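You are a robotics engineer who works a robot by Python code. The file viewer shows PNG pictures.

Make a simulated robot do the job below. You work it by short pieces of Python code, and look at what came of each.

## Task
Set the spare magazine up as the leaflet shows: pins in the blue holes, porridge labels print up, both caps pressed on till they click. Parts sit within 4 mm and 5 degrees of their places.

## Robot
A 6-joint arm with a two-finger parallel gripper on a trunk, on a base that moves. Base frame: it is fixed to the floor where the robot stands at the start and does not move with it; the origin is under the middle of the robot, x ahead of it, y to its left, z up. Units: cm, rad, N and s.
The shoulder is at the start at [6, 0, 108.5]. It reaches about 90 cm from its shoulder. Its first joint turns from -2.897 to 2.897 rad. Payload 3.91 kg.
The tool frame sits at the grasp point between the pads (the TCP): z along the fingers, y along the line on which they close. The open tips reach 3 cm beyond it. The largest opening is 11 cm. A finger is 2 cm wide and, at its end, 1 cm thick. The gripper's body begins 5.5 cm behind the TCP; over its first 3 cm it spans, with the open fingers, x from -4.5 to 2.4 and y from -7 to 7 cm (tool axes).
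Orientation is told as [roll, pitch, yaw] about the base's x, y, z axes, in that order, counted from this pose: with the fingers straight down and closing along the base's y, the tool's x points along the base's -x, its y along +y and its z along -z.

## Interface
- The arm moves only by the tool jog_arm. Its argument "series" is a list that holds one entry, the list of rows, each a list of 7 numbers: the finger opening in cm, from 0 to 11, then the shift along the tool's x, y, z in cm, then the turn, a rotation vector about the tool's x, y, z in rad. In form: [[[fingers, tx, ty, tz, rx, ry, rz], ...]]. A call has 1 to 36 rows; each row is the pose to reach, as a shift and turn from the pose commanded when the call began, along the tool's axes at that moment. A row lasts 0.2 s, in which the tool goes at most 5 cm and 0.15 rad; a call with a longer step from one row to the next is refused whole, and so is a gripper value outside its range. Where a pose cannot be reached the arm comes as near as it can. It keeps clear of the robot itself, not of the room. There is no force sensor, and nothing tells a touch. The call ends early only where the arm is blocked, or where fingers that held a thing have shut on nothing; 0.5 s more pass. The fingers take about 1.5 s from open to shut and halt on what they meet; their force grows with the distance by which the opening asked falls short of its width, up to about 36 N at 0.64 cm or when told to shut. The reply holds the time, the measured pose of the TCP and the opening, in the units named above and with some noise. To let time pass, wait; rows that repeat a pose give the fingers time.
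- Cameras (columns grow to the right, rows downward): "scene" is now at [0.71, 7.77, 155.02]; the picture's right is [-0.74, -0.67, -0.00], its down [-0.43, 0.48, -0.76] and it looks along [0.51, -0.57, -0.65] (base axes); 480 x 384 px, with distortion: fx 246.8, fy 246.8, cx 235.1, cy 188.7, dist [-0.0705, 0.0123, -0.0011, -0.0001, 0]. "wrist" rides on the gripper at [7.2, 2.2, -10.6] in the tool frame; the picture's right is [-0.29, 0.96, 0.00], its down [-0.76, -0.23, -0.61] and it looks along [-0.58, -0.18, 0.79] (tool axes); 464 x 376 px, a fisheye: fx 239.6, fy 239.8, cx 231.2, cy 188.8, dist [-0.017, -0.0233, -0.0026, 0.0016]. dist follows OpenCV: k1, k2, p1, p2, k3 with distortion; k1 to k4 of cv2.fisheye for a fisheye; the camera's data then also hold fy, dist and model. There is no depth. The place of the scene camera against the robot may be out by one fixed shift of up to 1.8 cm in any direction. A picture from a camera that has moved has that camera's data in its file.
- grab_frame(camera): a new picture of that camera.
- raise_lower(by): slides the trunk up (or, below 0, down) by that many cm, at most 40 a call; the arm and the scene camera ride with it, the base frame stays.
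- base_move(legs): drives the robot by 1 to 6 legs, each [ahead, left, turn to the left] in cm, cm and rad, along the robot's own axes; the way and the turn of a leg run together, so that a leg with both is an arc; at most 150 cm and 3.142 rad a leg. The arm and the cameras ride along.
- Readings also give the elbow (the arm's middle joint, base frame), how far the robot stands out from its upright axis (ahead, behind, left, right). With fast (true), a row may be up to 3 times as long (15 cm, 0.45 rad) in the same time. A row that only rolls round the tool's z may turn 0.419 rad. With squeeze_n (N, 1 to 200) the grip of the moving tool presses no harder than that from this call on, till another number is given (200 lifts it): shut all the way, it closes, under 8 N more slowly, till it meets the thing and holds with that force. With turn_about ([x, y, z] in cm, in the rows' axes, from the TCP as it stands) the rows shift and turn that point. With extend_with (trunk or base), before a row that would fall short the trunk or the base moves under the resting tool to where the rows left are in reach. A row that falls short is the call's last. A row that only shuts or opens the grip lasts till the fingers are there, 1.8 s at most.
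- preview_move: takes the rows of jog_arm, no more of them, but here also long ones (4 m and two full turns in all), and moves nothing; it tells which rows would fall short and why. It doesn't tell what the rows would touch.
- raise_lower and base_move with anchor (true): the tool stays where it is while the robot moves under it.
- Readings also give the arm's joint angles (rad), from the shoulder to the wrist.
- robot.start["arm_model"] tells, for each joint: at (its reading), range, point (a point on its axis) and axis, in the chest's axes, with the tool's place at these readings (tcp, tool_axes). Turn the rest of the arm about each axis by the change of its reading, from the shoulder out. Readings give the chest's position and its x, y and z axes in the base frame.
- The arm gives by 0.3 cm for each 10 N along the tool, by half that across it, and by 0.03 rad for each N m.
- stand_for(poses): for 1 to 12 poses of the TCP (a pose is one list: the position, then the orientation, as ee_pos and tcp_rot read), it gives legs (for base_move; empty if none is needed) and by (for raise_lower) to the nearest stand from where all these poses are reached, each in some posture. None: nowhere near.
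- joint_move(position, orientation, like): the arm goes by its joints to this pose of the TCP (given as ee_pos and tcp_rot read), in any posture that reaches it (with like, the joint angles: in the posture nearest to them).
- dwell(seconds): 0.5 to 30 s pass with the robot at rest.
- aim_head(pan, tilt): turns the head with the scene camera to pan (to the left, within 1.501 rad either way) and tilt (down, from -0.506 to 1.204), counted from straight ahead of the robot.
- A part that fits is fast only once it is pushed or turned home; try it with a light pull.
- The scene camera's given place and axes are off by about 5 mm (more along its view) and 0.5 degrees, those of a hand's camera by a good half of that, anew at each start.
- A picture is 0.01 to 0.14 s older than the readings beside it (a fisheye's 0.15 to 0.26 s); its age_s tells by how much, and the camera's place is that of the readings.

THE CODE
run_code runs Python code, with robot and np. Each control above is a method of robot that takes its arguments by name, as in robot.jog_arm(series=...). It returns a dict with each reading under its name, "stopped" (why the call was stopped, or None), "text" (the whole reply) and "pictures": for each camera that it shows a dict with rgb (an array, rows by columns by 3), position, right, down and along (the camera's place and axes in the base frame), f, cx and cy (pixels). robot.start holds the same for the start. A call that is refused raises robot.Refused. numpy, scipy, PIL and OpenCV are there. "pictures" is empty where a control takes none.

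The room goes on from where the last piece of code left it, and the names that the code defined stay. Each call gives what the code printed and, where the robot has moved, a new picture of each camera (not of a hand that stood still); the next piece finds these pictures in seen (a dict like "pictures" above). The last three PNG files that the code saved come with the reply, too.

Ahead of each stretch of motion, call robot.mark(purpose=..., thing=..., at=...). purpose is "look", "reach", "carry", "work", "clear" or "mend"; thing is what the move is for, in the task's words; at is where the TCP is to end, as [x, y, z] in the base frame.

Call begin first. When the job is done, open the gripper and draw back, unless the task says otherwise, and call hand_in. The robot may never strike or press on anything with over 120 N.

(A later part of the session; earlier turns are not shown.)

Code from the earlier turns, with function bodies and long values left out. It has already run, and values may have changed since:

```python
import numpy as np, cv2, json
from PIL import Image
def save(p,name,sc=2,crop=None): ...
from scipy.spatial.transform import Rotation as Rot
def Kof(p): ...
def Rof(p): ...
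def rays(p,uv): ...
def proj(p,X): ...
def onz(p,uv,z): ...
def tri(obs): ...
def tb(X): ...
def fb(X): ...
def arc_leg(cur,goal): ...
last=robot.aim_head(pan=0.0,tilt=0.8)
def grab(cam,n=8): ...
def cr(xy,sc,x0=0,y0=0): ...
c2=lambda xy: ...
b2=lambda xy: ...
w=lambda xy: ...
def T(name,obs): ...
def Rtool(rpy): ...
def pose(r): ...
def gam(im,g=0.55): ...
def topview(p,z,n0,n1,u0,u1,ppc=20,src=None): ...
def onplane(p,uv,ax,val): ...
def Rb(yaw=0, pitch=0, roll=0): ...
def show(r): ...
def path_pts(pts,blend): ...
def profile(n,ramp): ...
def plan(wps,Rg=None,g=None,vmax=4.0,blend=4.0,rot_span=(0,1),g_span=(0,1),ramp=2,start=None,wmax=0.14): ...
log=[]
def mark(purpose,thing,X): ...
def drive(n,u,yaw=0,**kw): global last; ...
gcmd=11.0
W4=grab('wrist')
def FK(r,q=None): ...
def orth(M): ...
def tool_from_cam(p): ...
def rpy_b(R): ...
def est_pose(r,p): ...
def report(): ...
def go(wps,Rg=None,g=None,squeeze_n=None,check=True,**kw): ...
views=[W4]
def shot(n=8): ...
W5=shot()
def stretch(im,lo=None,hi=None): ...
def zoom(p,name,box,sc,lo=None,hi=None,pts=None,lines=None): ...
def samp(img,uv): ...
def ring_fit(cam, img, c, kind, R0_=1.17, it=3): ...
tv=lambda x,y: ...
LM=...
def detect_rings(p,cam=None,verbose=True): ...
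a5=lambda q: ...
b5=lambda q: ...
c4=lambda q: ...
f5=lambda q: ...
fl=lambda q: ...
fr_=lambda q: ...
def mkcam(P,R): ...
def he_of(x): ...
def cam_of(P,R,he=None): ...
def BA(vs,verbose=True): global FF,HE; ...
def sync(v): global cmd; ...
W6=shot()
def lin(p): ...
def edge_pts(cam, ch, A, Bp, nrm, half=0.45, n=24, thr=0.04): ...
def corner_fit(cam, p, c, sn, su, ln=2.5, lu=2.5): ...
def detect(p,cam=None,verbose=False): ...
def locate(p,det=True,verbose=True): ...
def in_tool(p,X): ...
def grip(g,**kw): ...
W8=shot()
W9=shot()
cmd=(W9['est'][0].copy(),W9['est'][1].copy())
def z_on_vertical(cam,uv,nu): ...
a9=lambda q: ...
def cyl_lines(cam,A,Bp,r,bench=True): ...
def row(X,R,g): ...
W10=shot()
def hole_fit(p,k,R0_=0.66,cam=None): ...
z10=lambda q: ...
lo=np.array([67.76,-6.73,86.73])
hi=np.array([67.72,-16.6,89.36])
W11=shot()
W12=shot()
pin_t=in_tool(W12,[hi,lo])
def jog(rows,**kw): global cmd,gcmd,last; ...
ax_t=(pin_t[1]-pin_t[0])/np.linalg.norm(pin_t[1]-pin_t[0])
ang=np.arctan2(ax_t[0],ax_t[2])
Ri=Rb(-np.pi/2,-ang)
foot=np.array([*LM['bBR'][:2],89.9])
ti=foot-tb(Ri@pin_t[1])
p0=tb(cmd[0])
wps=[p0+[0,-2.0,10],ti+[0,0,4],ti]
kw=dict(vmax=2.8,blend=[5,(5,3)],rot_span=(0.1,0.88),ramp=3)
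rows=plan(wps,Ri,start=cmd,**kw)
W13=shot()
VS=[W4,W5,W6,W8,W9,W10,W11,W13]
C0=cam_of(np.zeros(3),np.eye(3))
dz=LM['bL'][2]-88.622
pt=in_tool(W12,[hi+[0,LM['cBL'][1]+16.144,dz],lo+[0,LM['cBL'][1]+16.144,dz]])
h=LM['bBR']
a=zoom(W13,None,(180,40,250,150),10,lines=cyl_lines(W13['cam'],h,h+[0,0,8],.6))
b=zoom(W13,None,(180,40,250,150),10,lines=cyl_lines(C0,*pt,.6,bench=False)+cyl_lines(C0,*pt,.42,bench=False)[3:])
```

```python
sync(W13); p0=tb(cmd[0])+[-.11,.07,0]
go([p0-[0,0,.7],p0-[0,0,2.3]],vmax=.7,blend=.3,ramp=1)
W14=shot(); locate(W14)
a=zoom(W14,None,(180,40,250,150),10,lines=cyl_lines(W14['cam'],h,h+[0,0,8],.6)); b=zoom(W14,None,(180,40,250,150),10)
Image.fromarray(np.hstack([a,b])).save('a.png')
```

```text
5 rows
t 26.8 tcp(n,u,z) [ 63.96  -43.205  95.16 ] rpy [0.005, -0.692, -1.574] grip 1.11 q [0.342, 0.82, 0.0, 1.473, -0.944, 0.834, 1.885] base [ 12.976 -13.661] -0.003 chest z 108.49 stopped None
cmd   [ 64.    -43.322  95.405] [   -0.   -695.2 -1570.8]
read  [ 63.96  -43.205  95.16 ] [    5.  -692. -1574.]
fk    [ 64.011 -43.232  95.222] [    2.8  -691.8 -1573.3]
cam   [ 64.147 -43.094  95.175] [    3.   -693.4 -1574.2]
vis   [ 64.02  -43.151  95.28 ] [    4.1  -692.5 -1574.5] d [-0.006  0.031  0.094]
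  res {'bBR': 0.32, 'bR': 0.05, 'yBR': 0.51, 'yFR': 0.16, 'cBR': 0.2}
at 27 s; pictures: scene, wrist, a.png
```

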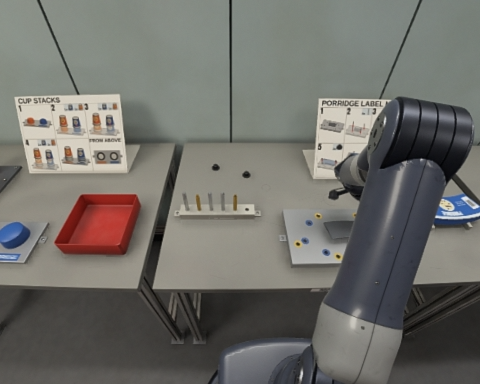

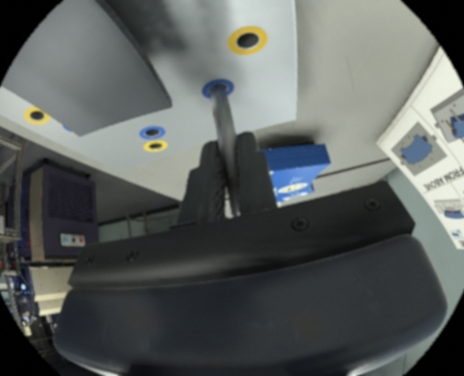

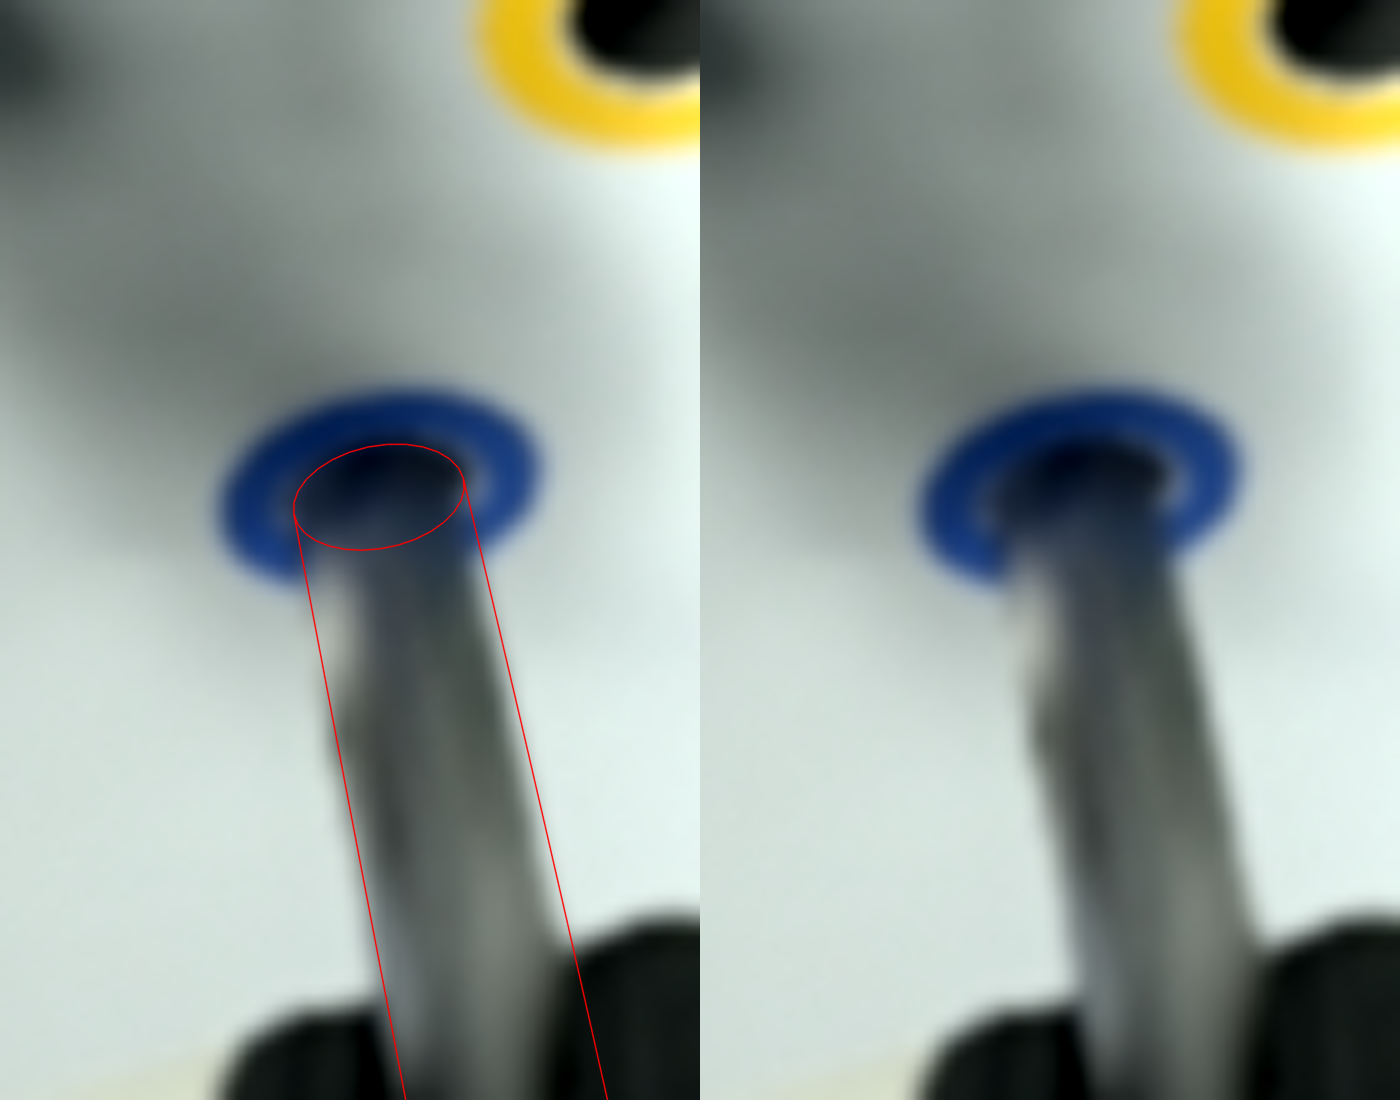

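```python
p0=tb(cmd[0]); tg=np.array([p0[0],p0[1]+.06,93.9])
mark('work','steel pin',tg)
go([tg],vmax=.6,ramp=1)
W15=shot(); locate(W15)
a=zoom(W15,None,(180,50,270,220),7,lines=cyl_lines(W15['cam'],h,h+[0,0,8],.6)); b=zoom(W15,None,(180,50,270,220),7)
Image.fromarray(np.hstack([a,b])).save('a.png')
```

```text
4 rows
t 27.8 tcp(n,u,z) [ 63.968 -43.035  94.35 ] rpy [0.011, -0.703, -1.578] grip 1.11 q [0.339, 0.838, 0.0, 1.478, -0.974, 0.822, 1.923] base [ 12.976 -13.661] -0.003 chest z 108.38 stopped None
cmd   [ 64.    -43.262  93.9  ] [   -0.   -695.2 -1570.8]
read  [ 63.968 -43.035  94.35 ] [   11.  -703. -1578.]
fk    [ 63.956 -43.212  94.315] [    9.   -701.4 -1576.1]
cam   [ 64.043 -43.082  94.438] [    8.1  -702.5 -1576.2]
vis   [ 64.008 -43.095  94.348] [    9.2  -702.  -1576.8] d [ 0.023  0.004 -0.02 ]
  res {'bBR': 0.2, 'yBR': 0.74, 'yFR': 0.1, 'cBR': 0.3}
at 28 s; pictures: scene, wrist, a.png
```

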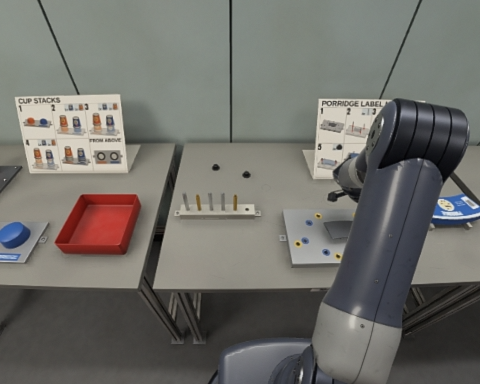

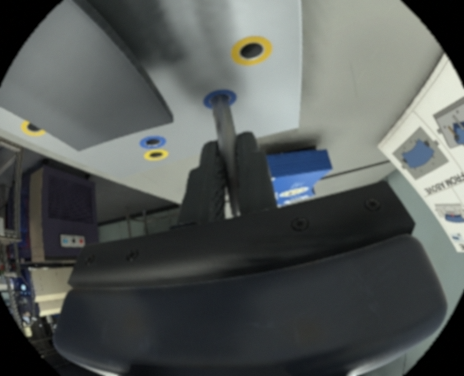

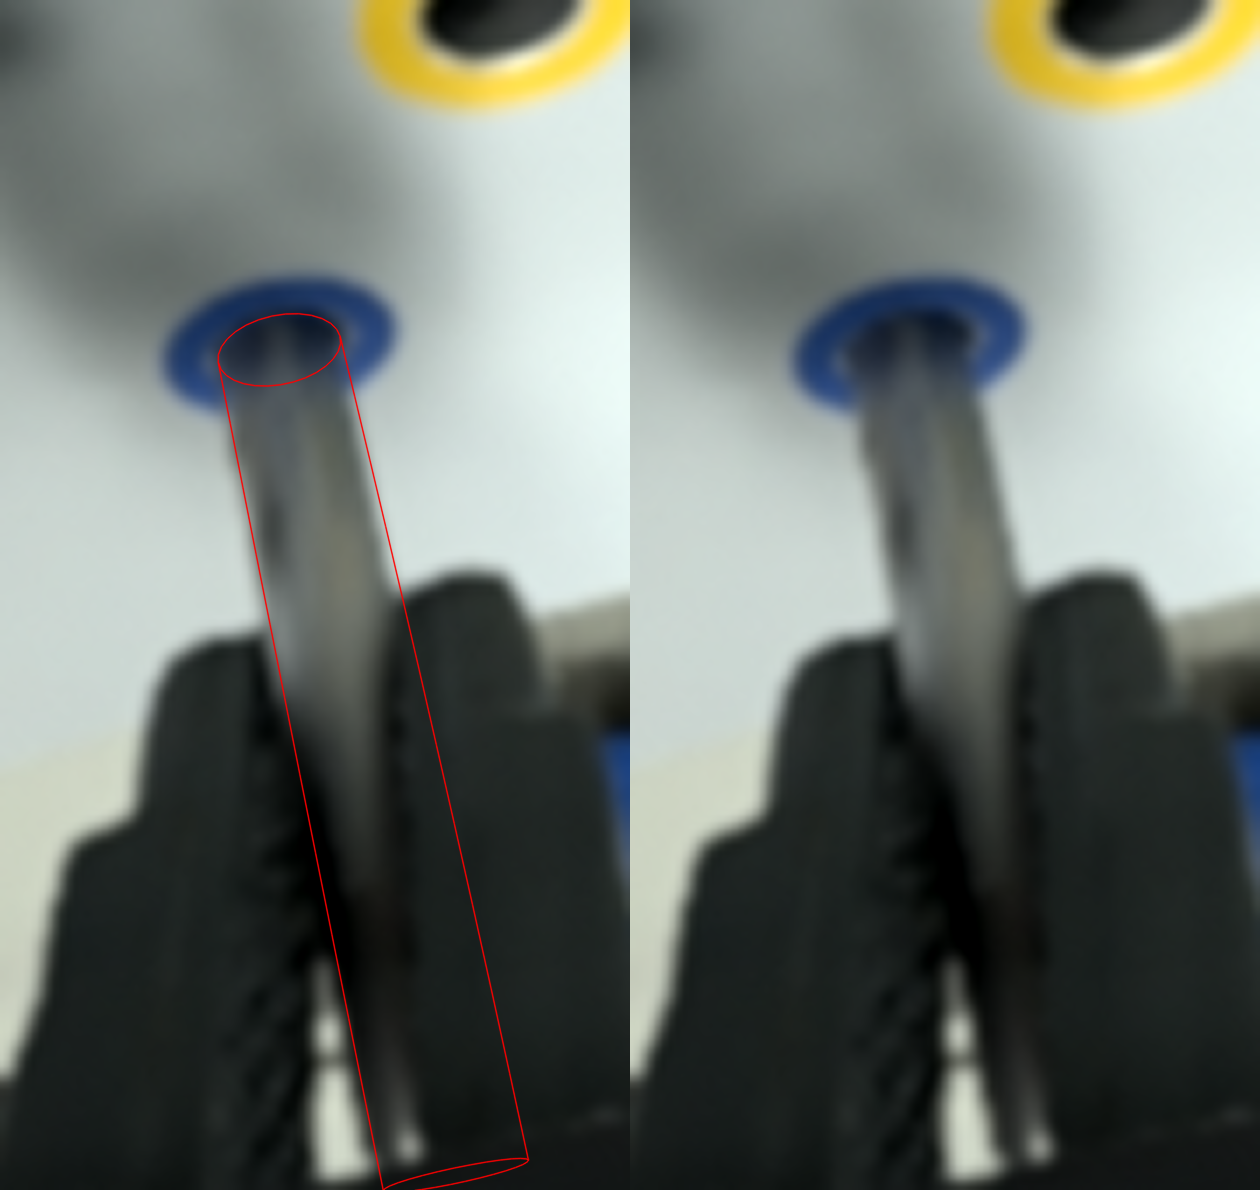

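```python
p0=tb(cmd[0]); zt=tb(cmd[1][:,2])
mark('clear','steel pin',p0-8*zt)
jog([[2.6,*map(float,cmd[1].T@fb([0,.15,.4])),0,0,0]]*2)
W16=shot(); locate(W16); save(W16,'b.png',2)
p0=tb(cmd[0]); t=LM['h4']
mark('reach','steel pin',[t[0],t[1],95.4])
go([p0-11*zt,[t[0],t[1],103.5],[t[0],t[1],101]],Rb(),blend=[5,(6,2.5)],rot_span=(.1,.95))
W17=shot(); locate(W17); hole_fit(W17,'h6'); locate(W17)
zoom(W17,'a.png',(0,0,464,300),3,pts=proj(W17['cam'],fb([LM[k] for k in LM if k[0] in 'ht'])))
```

```text
t 28.5 tcp(n,u,z) [ 63.879 -43.011  93.96 ] rpy [-0.003, -0.694, -1.569] grip 2.59 q [0.339, 0.843, 0.0, 1.475, -0.963, 0.826, 1.913] base [ 12.976 -13.661] -0.003 chest z 108.39 stopped None
cmd   [ 64.    -43.112  94.3  ] [   -0.   -695.2 -1570.8]
read  [ 63.879 -43.011  93.96 ] [   -3.  -694. -1569.]
fk    [ 64.006 -43.084  94.013] [   -3.   -694.1 -1570.7]
cam   [ 64.081 -42.97   93.91 ] [   -2.7  -694.7 -1567.6]
vis   [ 64.004 -43.01   93.93 ] [   -2.4  -694.4 -1569.8] d [ 0.019  0.003 -0.031]
  res {'bBR': 0.2, 'bR': 0.03, 'yBR': 0.52, 'yFR': 0.44, 'cBR': 0.12}
17 rows
t 32.3 tcp(n,u,z) [ 69.745   3.975 100.74 ] rpy [0.001, 0.003, 0.004] grip 2.59 q [-0.342, 0.782, 0.0, 1.161, 0.002, 1.199, 0.335] base [ 12.976 -13.661] -0.003 chest z 108.4 stopped None
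cmd   [ 69.748   3.933 101.   ] [ 0. -0. -0.]
read  [ 69.745   3.975 100.74 ] [1. 3. 4.]
fk    [ 69.732   4.108 100.772] [0.7 2.1 4.6]
cam   [ 69.601   4.044 100.808] [1.6 1.2 0.7]
vis   [ 69.698   4.033 100.798] [1.1 2.  2.9] d [ 0.001 -0.01   0.025]
  res {'bBL': 0.04, 'bL': 0.01, 'yL': 0.04, 'cBL': 0.32, 'rFR': 0.07, 'rBR': 0.15}
h6 [69.763 -4.126 88.569] 0.589 0.008
vis   [ 69.698   4.057 100.81 ] [1. 2. 3.] d [0.011 0.011 0.037]
  res {'bBL': 0.04, 'bL': 0.02, 'yL': 0.07, 'cBL': 0.38, 'rFR': 0.12, 'rBR': 0.11, 'h6': 0.08}
at 32 s; pictures: scene, wrist, b.png, a.png
```

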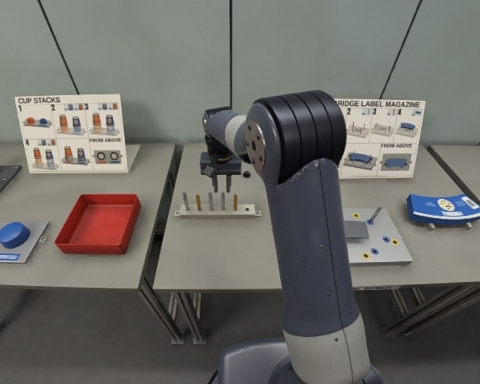

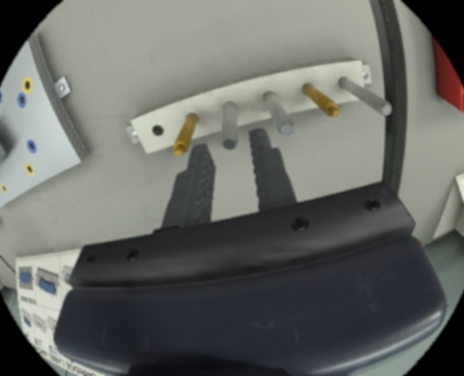

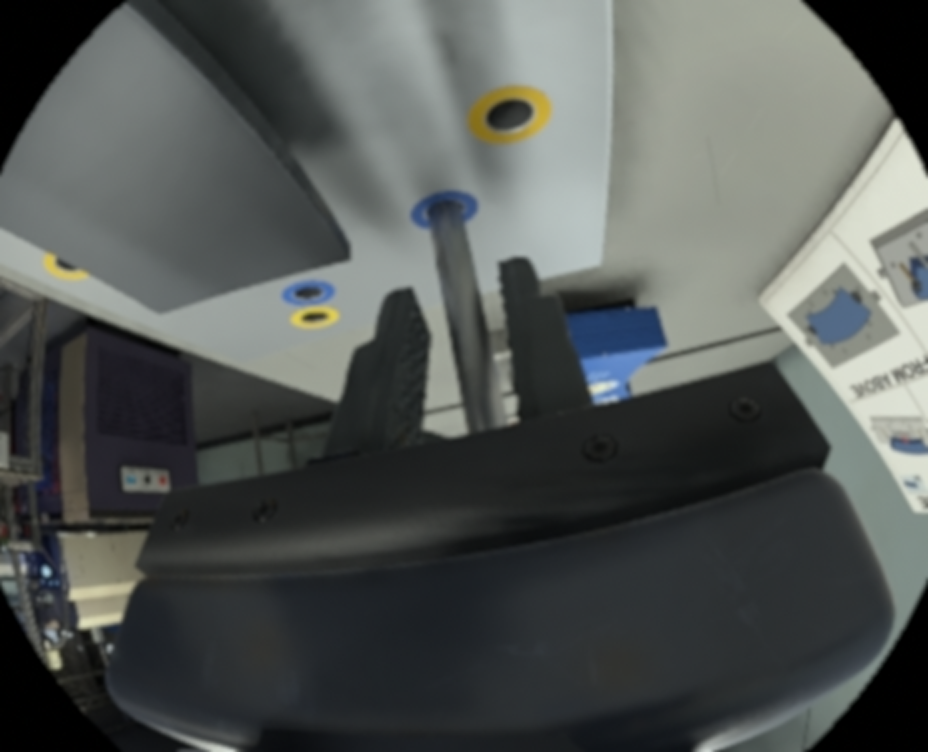

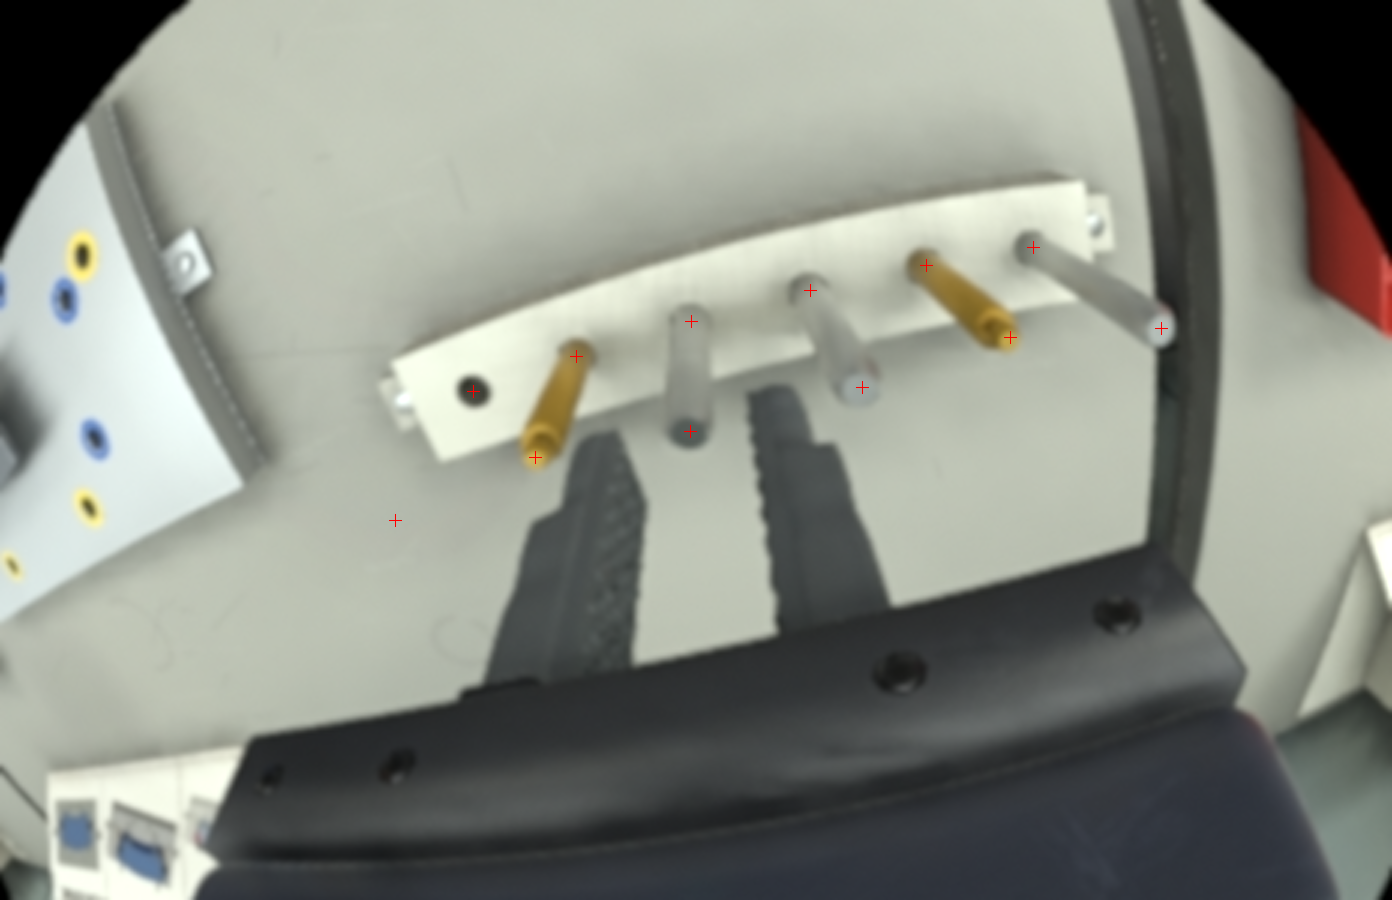

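```python
W17['obs'].update({'t4':(w((688.5,432)),.4),'t5':(w((535,457)),.5),'t3':(w((859,388)),.4),'t2':(w((1007,339)),.5),'t1':(w((1160,330)),.4)})
VS.append(W17); BA(VS,False); C0=cam_of(np.zeros(3),np.eye(3))
print({k:LM[k].round(2).tolist() for k in LM if k[0] in 'ht'})
empty=['h6']
def look(holes=True):
    p=shot(); locate(p,verbose=False)
    if holes:
        for k in empty: hole_fit(p,k)
        locate(p)
    return p
def down_and_grip(i,thing,z=95.4):
    sync(views[-1]); t=(LM['h%d'%i]+LM['t%d'%i])/2; tg=np.array([t[0],t[1],z]); mark('reach',thing,tg)
    go([tg+[0,0,4],tg],g=2.2,vmax=2.2,blend=1)
    p=look(); e=in_tool(p,[LM['t%d'%i],LM['h%d'%i]]); print(e)
    if abs(e[:,1]).max()>.13 or abs(e[:,0]).max()>.25: raise Exception('off centre')
    grip(0); p=look(); e=in_tool(p,[LM['t%d'%i],LM['h%d'%i]]); print(e)
    zoom(p,'a.png',(150,60,320,220),6); return p,e
Wg,eg=down_and_grip(4,'steel pin')
```

```text
HE [-0.284 -0.082  0.049] [ 0.969 -2.529  0.184] sd [0.04  0.023 0.06 ] [1.132 1.35  1.352] cost 22.3 185
{'h6': [69.76, -4.11, 88.57], 't6': [69.79, -4.12, 96.73], 'h5': [69.75, -0.13, 88.57], 't5': [69.73, -0.12, 95.8], 'h4': [69.75, 3.91, 88.57], 't4': [69.77, 3.9, 96.73], 'h3': [69.74, 7.91, 88.58], 't3': [69.76, 7.9, 96.73], 'h2': [69.73, 11.91, 88.57], 't2': [69.74, 11.91, 95.8], 'h1': [69.75, 15.93, 88.58], 't1': [69.78, 15.91, 96.73]}
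4 rows
t 33.5 tcp(n,u,z) [69.812  3.951 95.46 ] rpy [0.002, 0.002, 0.002] grip 2.32 q [-0.339, 0.862, 0.0, 1.196, 0.002, 1.084, 0.333] base [ 12.976 -13.661] -0.003 chest z 108.4 stopped None
cmd   [69.757  3.902 95.4  ] [ 0. -0. -0.]
read  [69.812  3.951 95.46 ] [2. 2. 2.]
fk    [70.007  4.028 95.429] [0.6 2.1 3.3]
cam   [69.775  3.909 95.496] [0.5 1.8 4.5]
vis   [69.868  3.961 95.533] [0.8 1.9 3.2] d [ 0.002 -0.002  0.071]
h6 [69.758 -4.137 88.574] 0.599 0.012
vis   [69.866  3.993 95.549] [0.7 2.  3.1] d [0.014 0.027 0.088]
  res {'cBL': 0.39, 'rFR': 0.01, 'rBR': 0.11, 'h6': 0.07}
[[ 0.102 -0.093 -1.176]
 [ 0.106 -0.092  6.975]]
t 34.3 tcp(n,u,z) [69.807  3.915 95.48 ] rpy [0.0, 0.003, 0.002] grip 1.09 q [-0.339, 0.862, 0.0, 1.196, 0.0, 1.087, 0.333] base [ 12.976 -13.661] -0.003 chest z 108.4 stopped None
cmd   [69.757  3.902 95.4  ] [ 0. -0. -0.]
read  [69.807  3.915 95.48 ] [0. 3. 2.]
fk    [69.951  3.97  95.429] [-2.   4.4  4.2]
cam   [69.776  3.874 95.514] [-1.1  2.5  4.6]
vis   [69.9    3.945 95.527] [-1.2  3.2  3.5] d [ 0.061 -0.001  0.052]
h6 [69.761 -4.138 88.574] 0.604 0.007
vis   [69.894  3.977 95.544] [-1.2  3.3  3.5] d [0.069 0.031 0.07 ]
  res {'cBL': 0.33, 'rBR': 0.11, 'rFR': 0.08, 'h6': 0.09}
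[[ 0.132 -0.08  -1.181]
 [ 0.125 -0.063  6.971]]
at 34 s; pictures: scene, wrist, a.png
```

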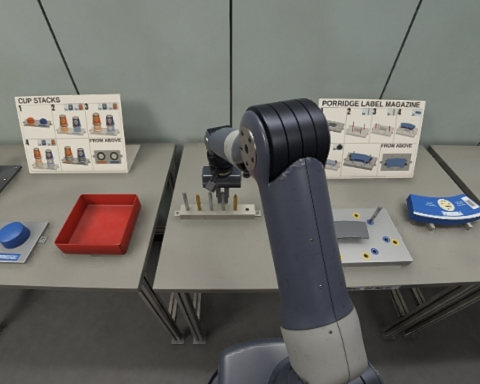

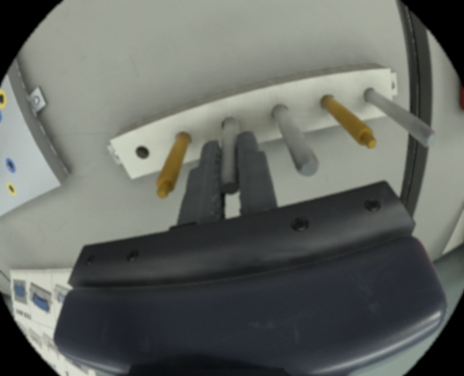

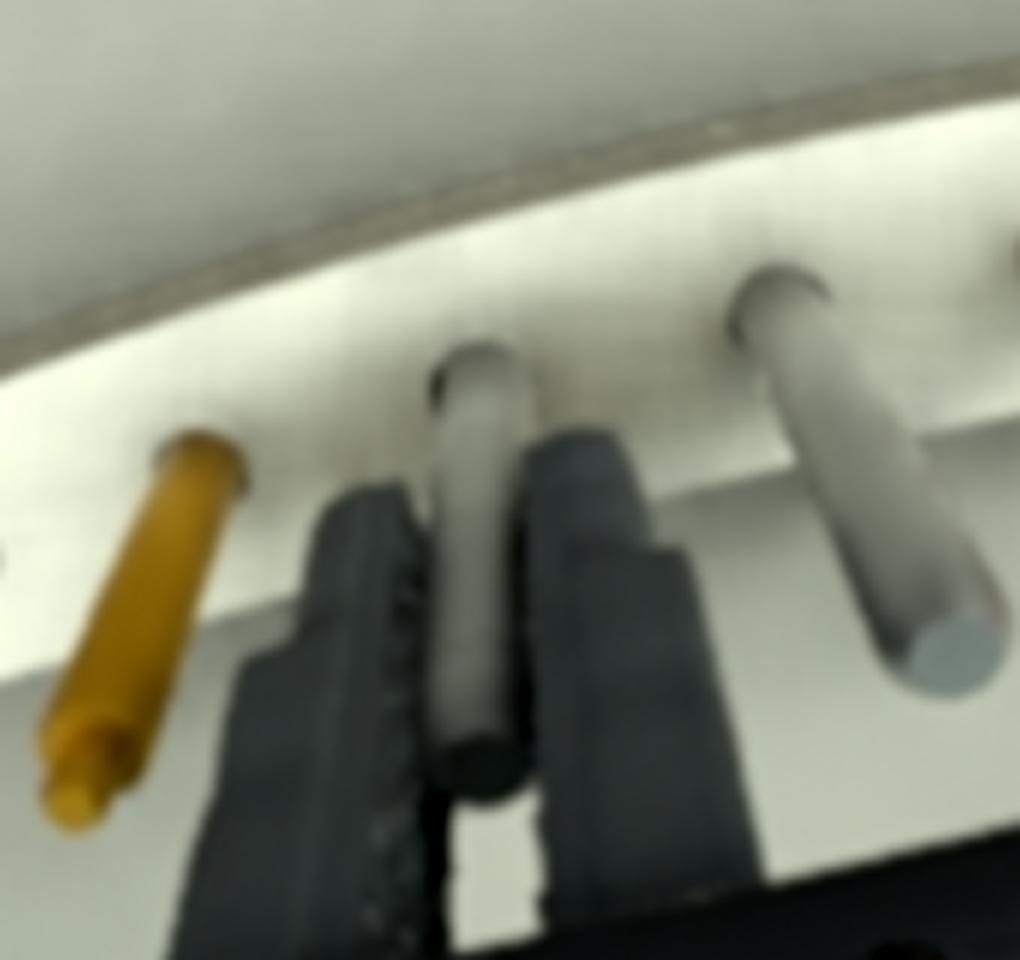

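```python
standing={'h1':96.73,'h2':95.8,'h3':96.73,'h4':96.73,'h5':95.8,'bBR':96.8}
def clearance(wps,blend,foot=9.0,ex=0):
    out,sl=path_pts([cmd[0]]+[fb(x) for x in wps],blend); ss=np.arange(0,sl[-1],.1); X=tb(np.stack([np.interp(ss,sl,out[:,k]) for k in range(3)],1))
    r={}
    for k,zt_ in standing.items():
        m=X[:,2]-foot<zt_+.7; d=np.linalg.norm(X[m,:2]-[ex,0]-LM[k][:2],axis=1); r[k]=round(float(d.min()),2) if m.any() else None
    dev=np.linalg.norm(X[:,:2]-X[0,:2],axis=1); print('centre distances',r,'straight up for',X[np.argmax(dev>.03),2]-X[0,2])
    return min(v for v in r.values() if v is not None)
def carry_pin(i,hole,thing,via,blend,e,zc=101.5):
    standing.pop('h%d'%i,None); h=LM[hole]; p0=tb(cmd[0]); ex=e[1,0]; zs=h[2]+e[1,2]
    wps=[[p0[0],p0[1],zc]]+via+[[h[0]+ex,h[1],zc],[h[0]+ex,h[1],zs+3.1]]
    assert clearance(wps,blend,ex=ex)>2.3
    mark('carry',thing,[h[0]+ex,h[1],zs])
    go(wps,vmax=3.0,ramp=3,blend=blend); empty.append('h%d'%i)
    p=look(False); locate(p); pin_view(p,hole,e); return p
def pin_view(p,hole,e):
    h=LM[hole]; pt=np.array([[e[0,0],0,e[0,2]],[e[1,0],0,e[1,2]+2.0]])
    print('pin',tb(p['est'][0]+pt@p['est'][1].T).round(3).tolist(),'hole',h)
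    box=(205,85,260,205)
    a=zoom(p,None,box,9,lines=cyl_lines(p['cam'],h,h+[0,0,8],.6)); b=zoom(p,None,box,9,lines=cyl_lines(C0,*pt,.6,bench=False)+cyl_lines(C0,*pt,.42,bench=False)[2:])
    Image.fromarray(np.hstack([a,b,zoom(p,None,box,9)])).save('a.png')
W20=carry_pin(4,'bBL','steel pin',[[64.5,0.5,101.5]],[(2.5,3),(4,6),(5,2)],eg)
```

```text
centre distances {'h1': 12.03, 'h2': 8.01, 'h3': 4.01, 'h5': 3.45, 'bBR': 20.45} straight up for 4.098450542143567
16 rows
t 37.9 tcp(n,u,z) [ 64.221 -23.779  98.68 ] rpy [0.0, 0.003, 0.002] grip 1.09 q [0.215, 0.642, 0.0, 1.482, 0.0, 1.019, -0.22] base [ 12.976 -13.661] -0.003 chest z 108.43 stopped None
cmd   [ 64.173 -23.932  98.623] [ 0. -0. -0.]
read  [ 64.221 -23.779  98.68 ] [0. 3. 2.]
fk    [ 64.317 -23.831  98.642] [0.1 2.4 3.3]
cam   [ 64.238 -23.979  98.668] [-2.1  2.4  4.1]
vis   [ 64.281 -24.003  98.75 ] [0.6 2.6 3.6] d [-0.04  -0.136  0.086]
vis   [ 64.281 -24.003  98.749] [0.6 2.6 3.6] d [-0.04  -0.136  0.086]
  res {'bBL': 0.21, 'bBR': 0.09, 'bL': 0.06, 'bR': 0.12, 'bFR': 0.06, 'yBL': 0.25, 'yBR': 0.31, 'yFR': 0.14, 'cBL': 0.2, 'cBR': 0.18, 'rFR': 0.27, 'rBR': 0.24}
pin [[64.153, -24.004, 99.931], [64.133, -23.998, 89.779]] hole [ 64.048 -23.932  88.552]
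at 38 s; pictures: scene, wrist, a.png
```

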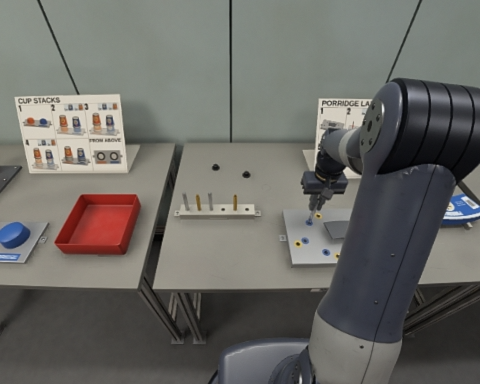

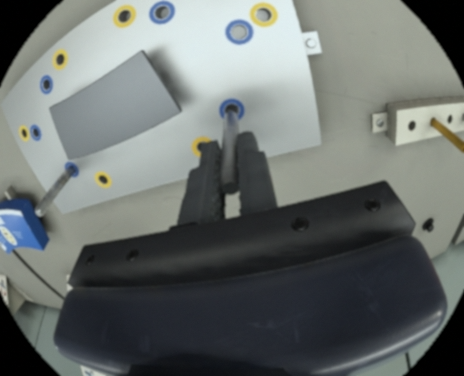

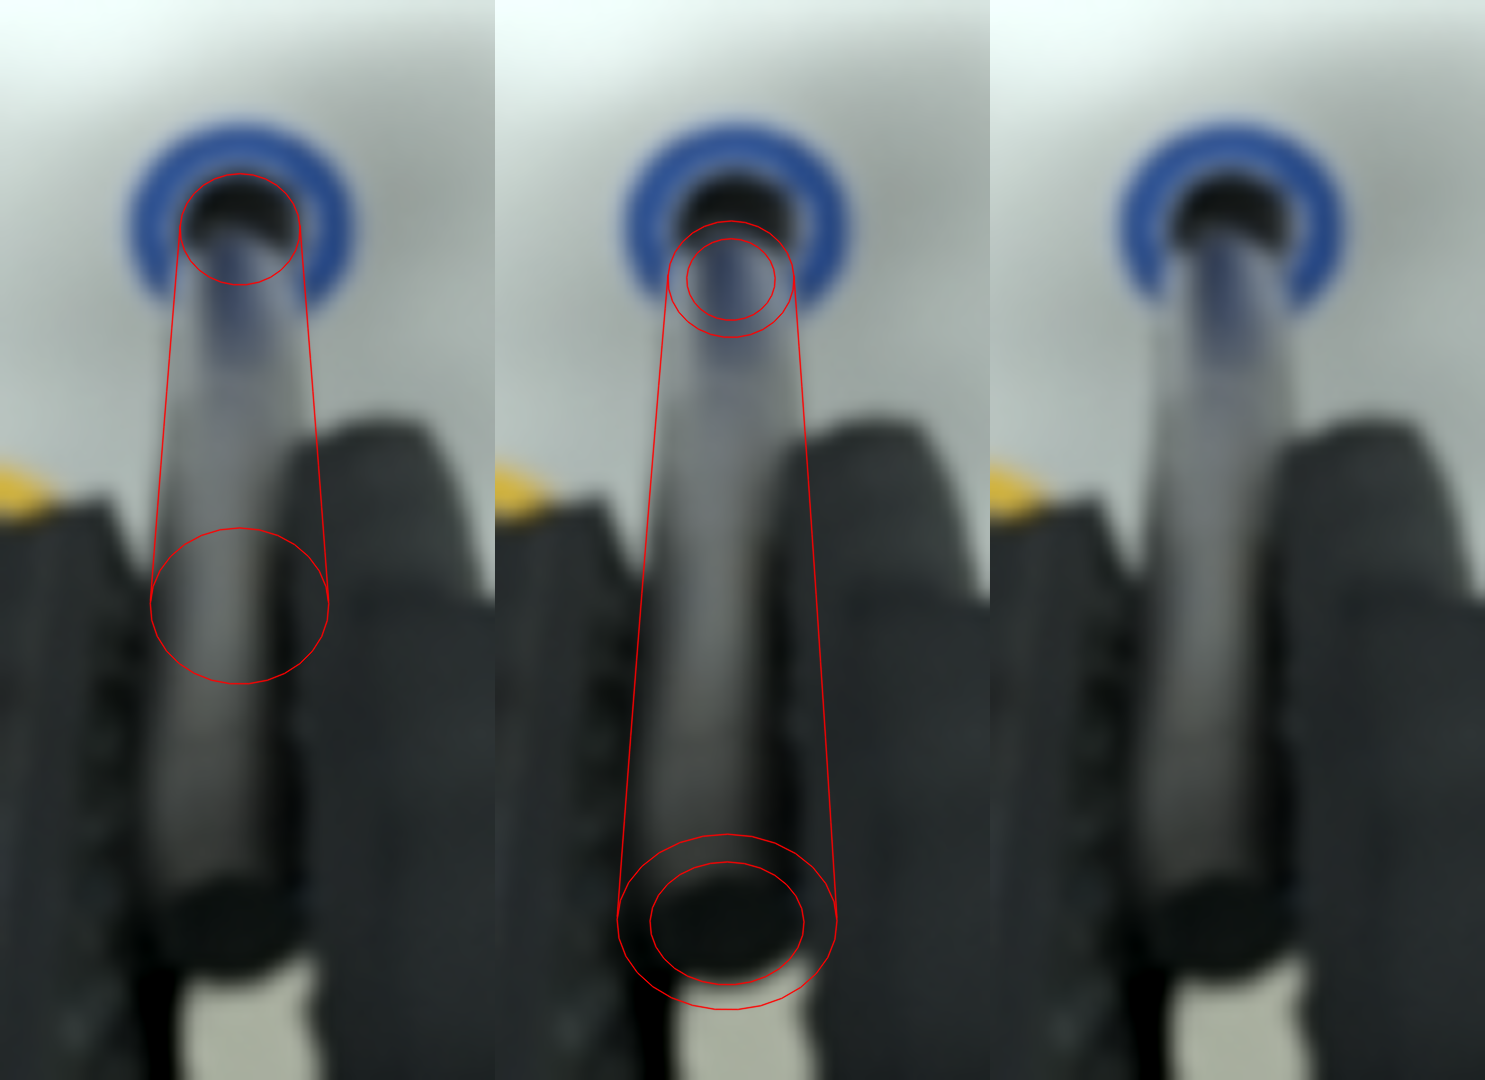

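```python
def insert_pin(hole,thing,e,over=0.5,dy=0.0):
    p=views[-1]; sync(p); h=LM[hole]
    ft=tb(p['est'][0]+p['est'][1]@np.array([e[1,0],dy,e[1,2]+1.0])); p0=tb(cmd[0])+np.r_[h[:2]-ft[:2],0]; zs=h[2]+e[1,2]
    mark('work',thing,[p0[0],p0[1],zs])
    go([p0-[0,0,.6],[p0[0],p0[1],zs-over]],vmax=.8,blend=.3,ramp=1)
    p=look(False); locate(p); print('seat as in rack at',round(zs,3),'now',round(p['est'][0][2],3))
    box=(185,85,285,215); Image.fromarray(np.hstack([zoom(views[-2],None,box,7,20,230),zoom(p,None,box,7,20,230)])).save('a.png'); return p
W21=insert_pin('bBL','steel pin',eg,over=0.9,dy=-.02)
```

```text
7 rows
t 39.5 tcp(n,u,z) [ 64.205 -23.908  95.28 ] rpy [0.0, 0.003, 0.002] grip 1.09 q [0.215, 0.702, 0.0, 1.506, 0.0, 0.937, -0.218] base [ 12.967 -13.665] -0.003 chest z 108.64 stopped None
cmd   [ 64.194 -23.917  94.623] [ 0. -0. -0.]
read  [ 64.205 -23.908  95.28 ] [0. 3. 2.]
fk    [ 64.152 -23.976  95.487] [0.3 3.5 1.3]
cam   [ 64.178 -23.988  95.345] [-0.6  0.9  2.1]
vis   [ 64.162 -23.949  95.326] [1.8 2.6 3.5] d [-0.011  0.015 -0.045]
vis   [ 64.162 -23.949  95.326] [1.8 2.6 3.5] d [-0.011  0.015 -0.045]
  res {'bBL': 0.2, 'bBR': 0.12, 'bL': 0.03, 'bR': 0.22, 'bFR': 0.05, 'yFR': 0.24, 'cBL': 0.31, 'rFR': 0.2, 'rBR': 0.19}
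seat as in rack at 95.523 now 95.326
at 40 s; pictures: scene, wrist, a.png
```

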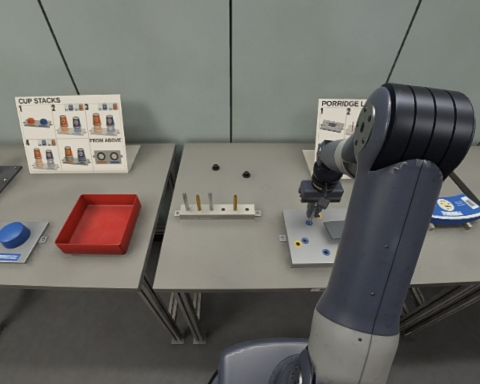

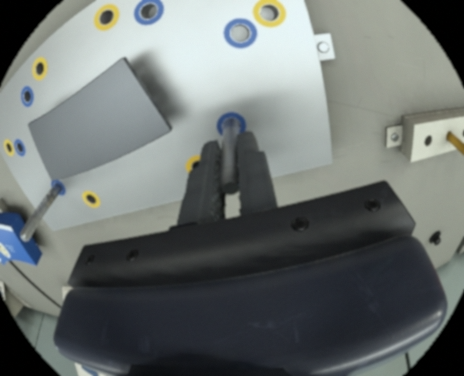

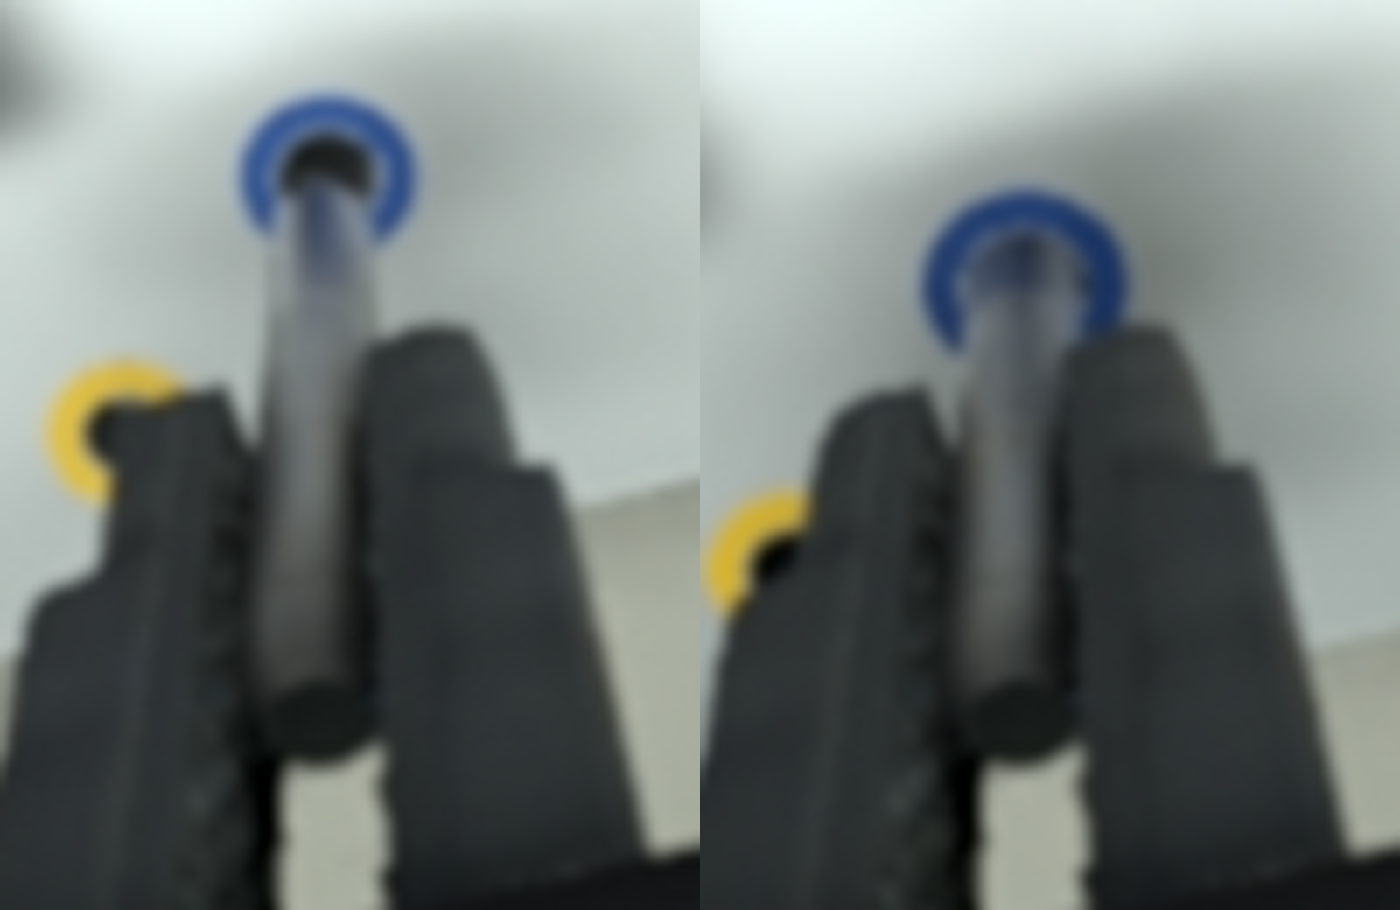

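```python
p0=tb(cmd[0]); tg=[p0[0]-.02,p0[1]-.02,95.6]
mark('work','steel pin',tg)
go([tg],vmax=.6,ramp=1)
W22=look(False); locate(W22)
h=LM['bBR']
a=zoom(W20,None,(20,150,100,230),9,lines=cyl_lines(W20['cam'],h,[h[0],h[1],96.5],.42)); b=zoom(W21,None,(5,170,85,250),9,lines=cyl_lines(W21['cam'],h,[h[0],h[1],96.5],.42))
c=zoom(W20,None,(20,150,100,230),9); d=zoom(W21,None,(5,170,85,250),9)
Image.fromarray(np.vstack([np.hstack([a,b]),np.hstack([c,d])])).save('a.png')
```

```text
2 rows
t 40.2 tcp(n,u,z) [ 64.059 -23.834  95.55 ] rpy [0.0, 0.002, 0.002] grip 1.09 q [0.215, 0.693, 0.0, 1.51, 0.0, 0.939, -0.22] base [ 12.976 -13.661] -0.003 chest z 108.39 stopped None
cmd   [ 64.174 -23.937  95.6  ] [ 0. -0. -0.]
read  [ 64.059 -23.834  95.55 ] [0. 2. 2.]
fk    [ 64.132 -23.913  95.499] [-0.1  1.5  3.3]
cam   [ 64.151 -23.99   95.593] [1.1 0.6 3. ]
vis   [ 64.147 -23.939  95.338] [1.  1.6 3.3] d [ 0.019 -0.039 -0.209]
vis   [ 64.147 -23.939  95.338] [1.  1.6 3.3] d [ 0.019 -0.039 -0.209]
  res {'bBL': 0.3, 'bBR': 0.04, 'bL': 0.04, 'bR': 0.18, 'bFR': 0.08, 'yFR': 0.21, 'cBL': 0.28, 'rFR': 0.09, 'rBR': 0.08}
at 40 s; pictures: scene, wrist, a.png
```

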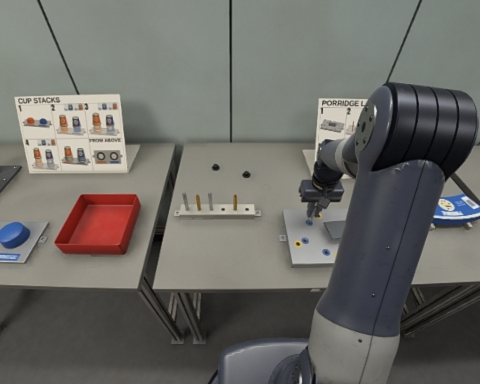

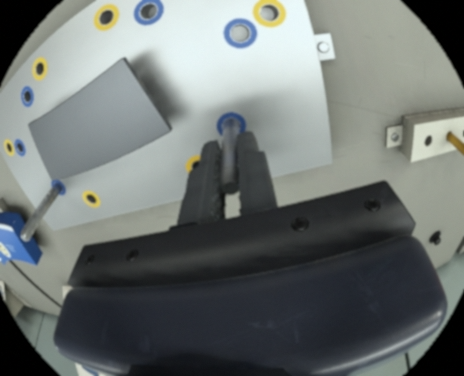

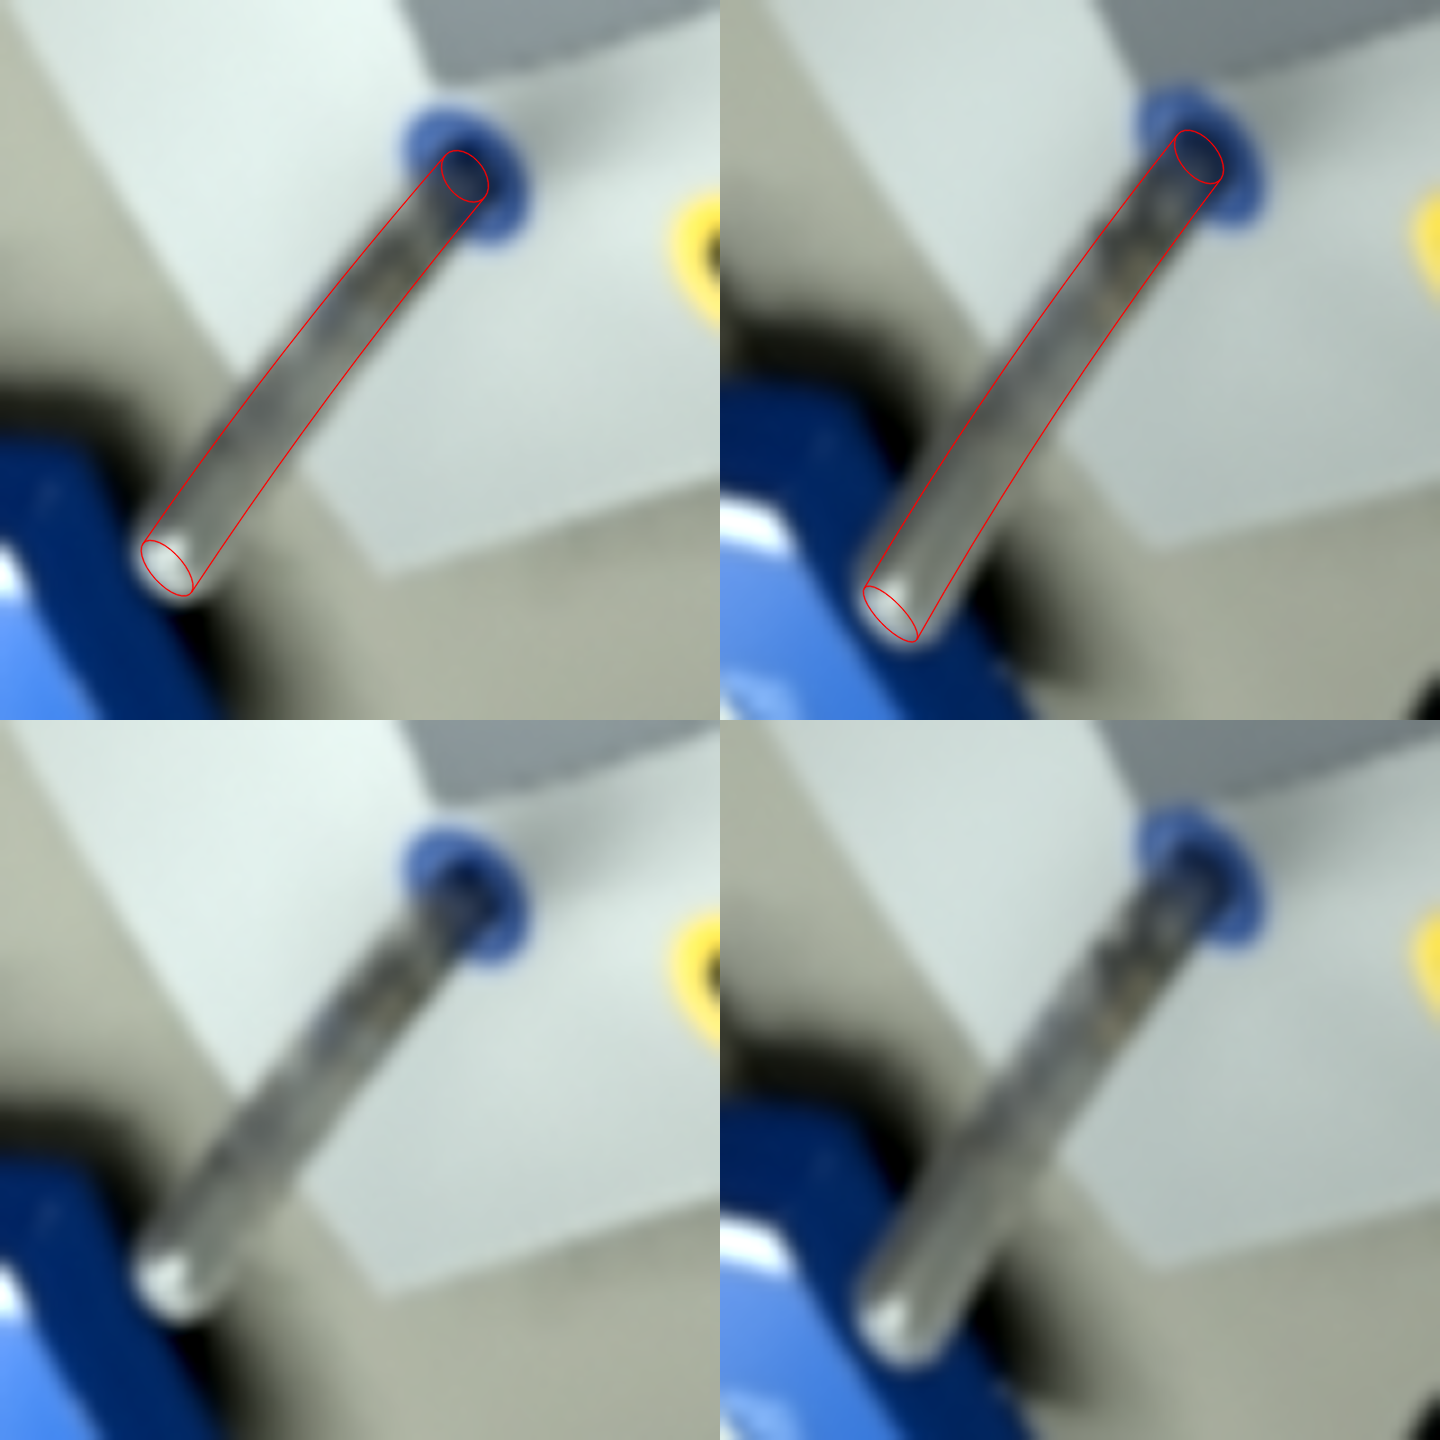

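```python
print(W22['age_s'],W21['age_s'],W20['age_s'])
def dwell(t=.5):
    global last
    last=robot.dwell(seconds=t); show(last); log.append({k:v for k,v in last.items() if k!='pictures'})
dwell(); W23=look(False); locate(W23)
```

```text
0.196 0.194 0.189
t 40.7 tcp(n,u,z) [ 64.059 -23.834  95.57 ] rpy [0.0, 0.002, 0.002] grip 1.09 q [0.215, 0.693, 0.0, 1.51, 0.002, 0.941, -0.22] base [ 12.976 -13.661] -0.003 chest z 108.41 stopped None
cmd   [ 64.174 -23.937  95.6  ] [ 0. -0. -0.]
read  [ 64.059 -23.834  95.57 ] [0. 2. 2.]
fk    [ 64.103 -23.869  95.519] [1.9 3.1 2.1]
cam   [ 64.148 -23.989  95.611] [1.3 0.9 3. ]
vis   [ 64.145 -23.922  95.546] [1.6 2.1 3.4] d [ 0.027 -0.04  -0.021]
vis   [ 64.147 -23.92   95.544] [1.6 2.2 3.6] d [ 0.03  -0.039 -0.023]
  res {'bBL': 0.27, 'bL': 0.03, 'bR': 0.1, 'bFR': 0.05, 'yFR': 0.18, 'cBL': 0.21, 'rFR': 0.19, 'rBR': 0.01, 'bBR': 0.04, 'yBR': 0.38}
at 41 s; pictures: scene, wrist
```

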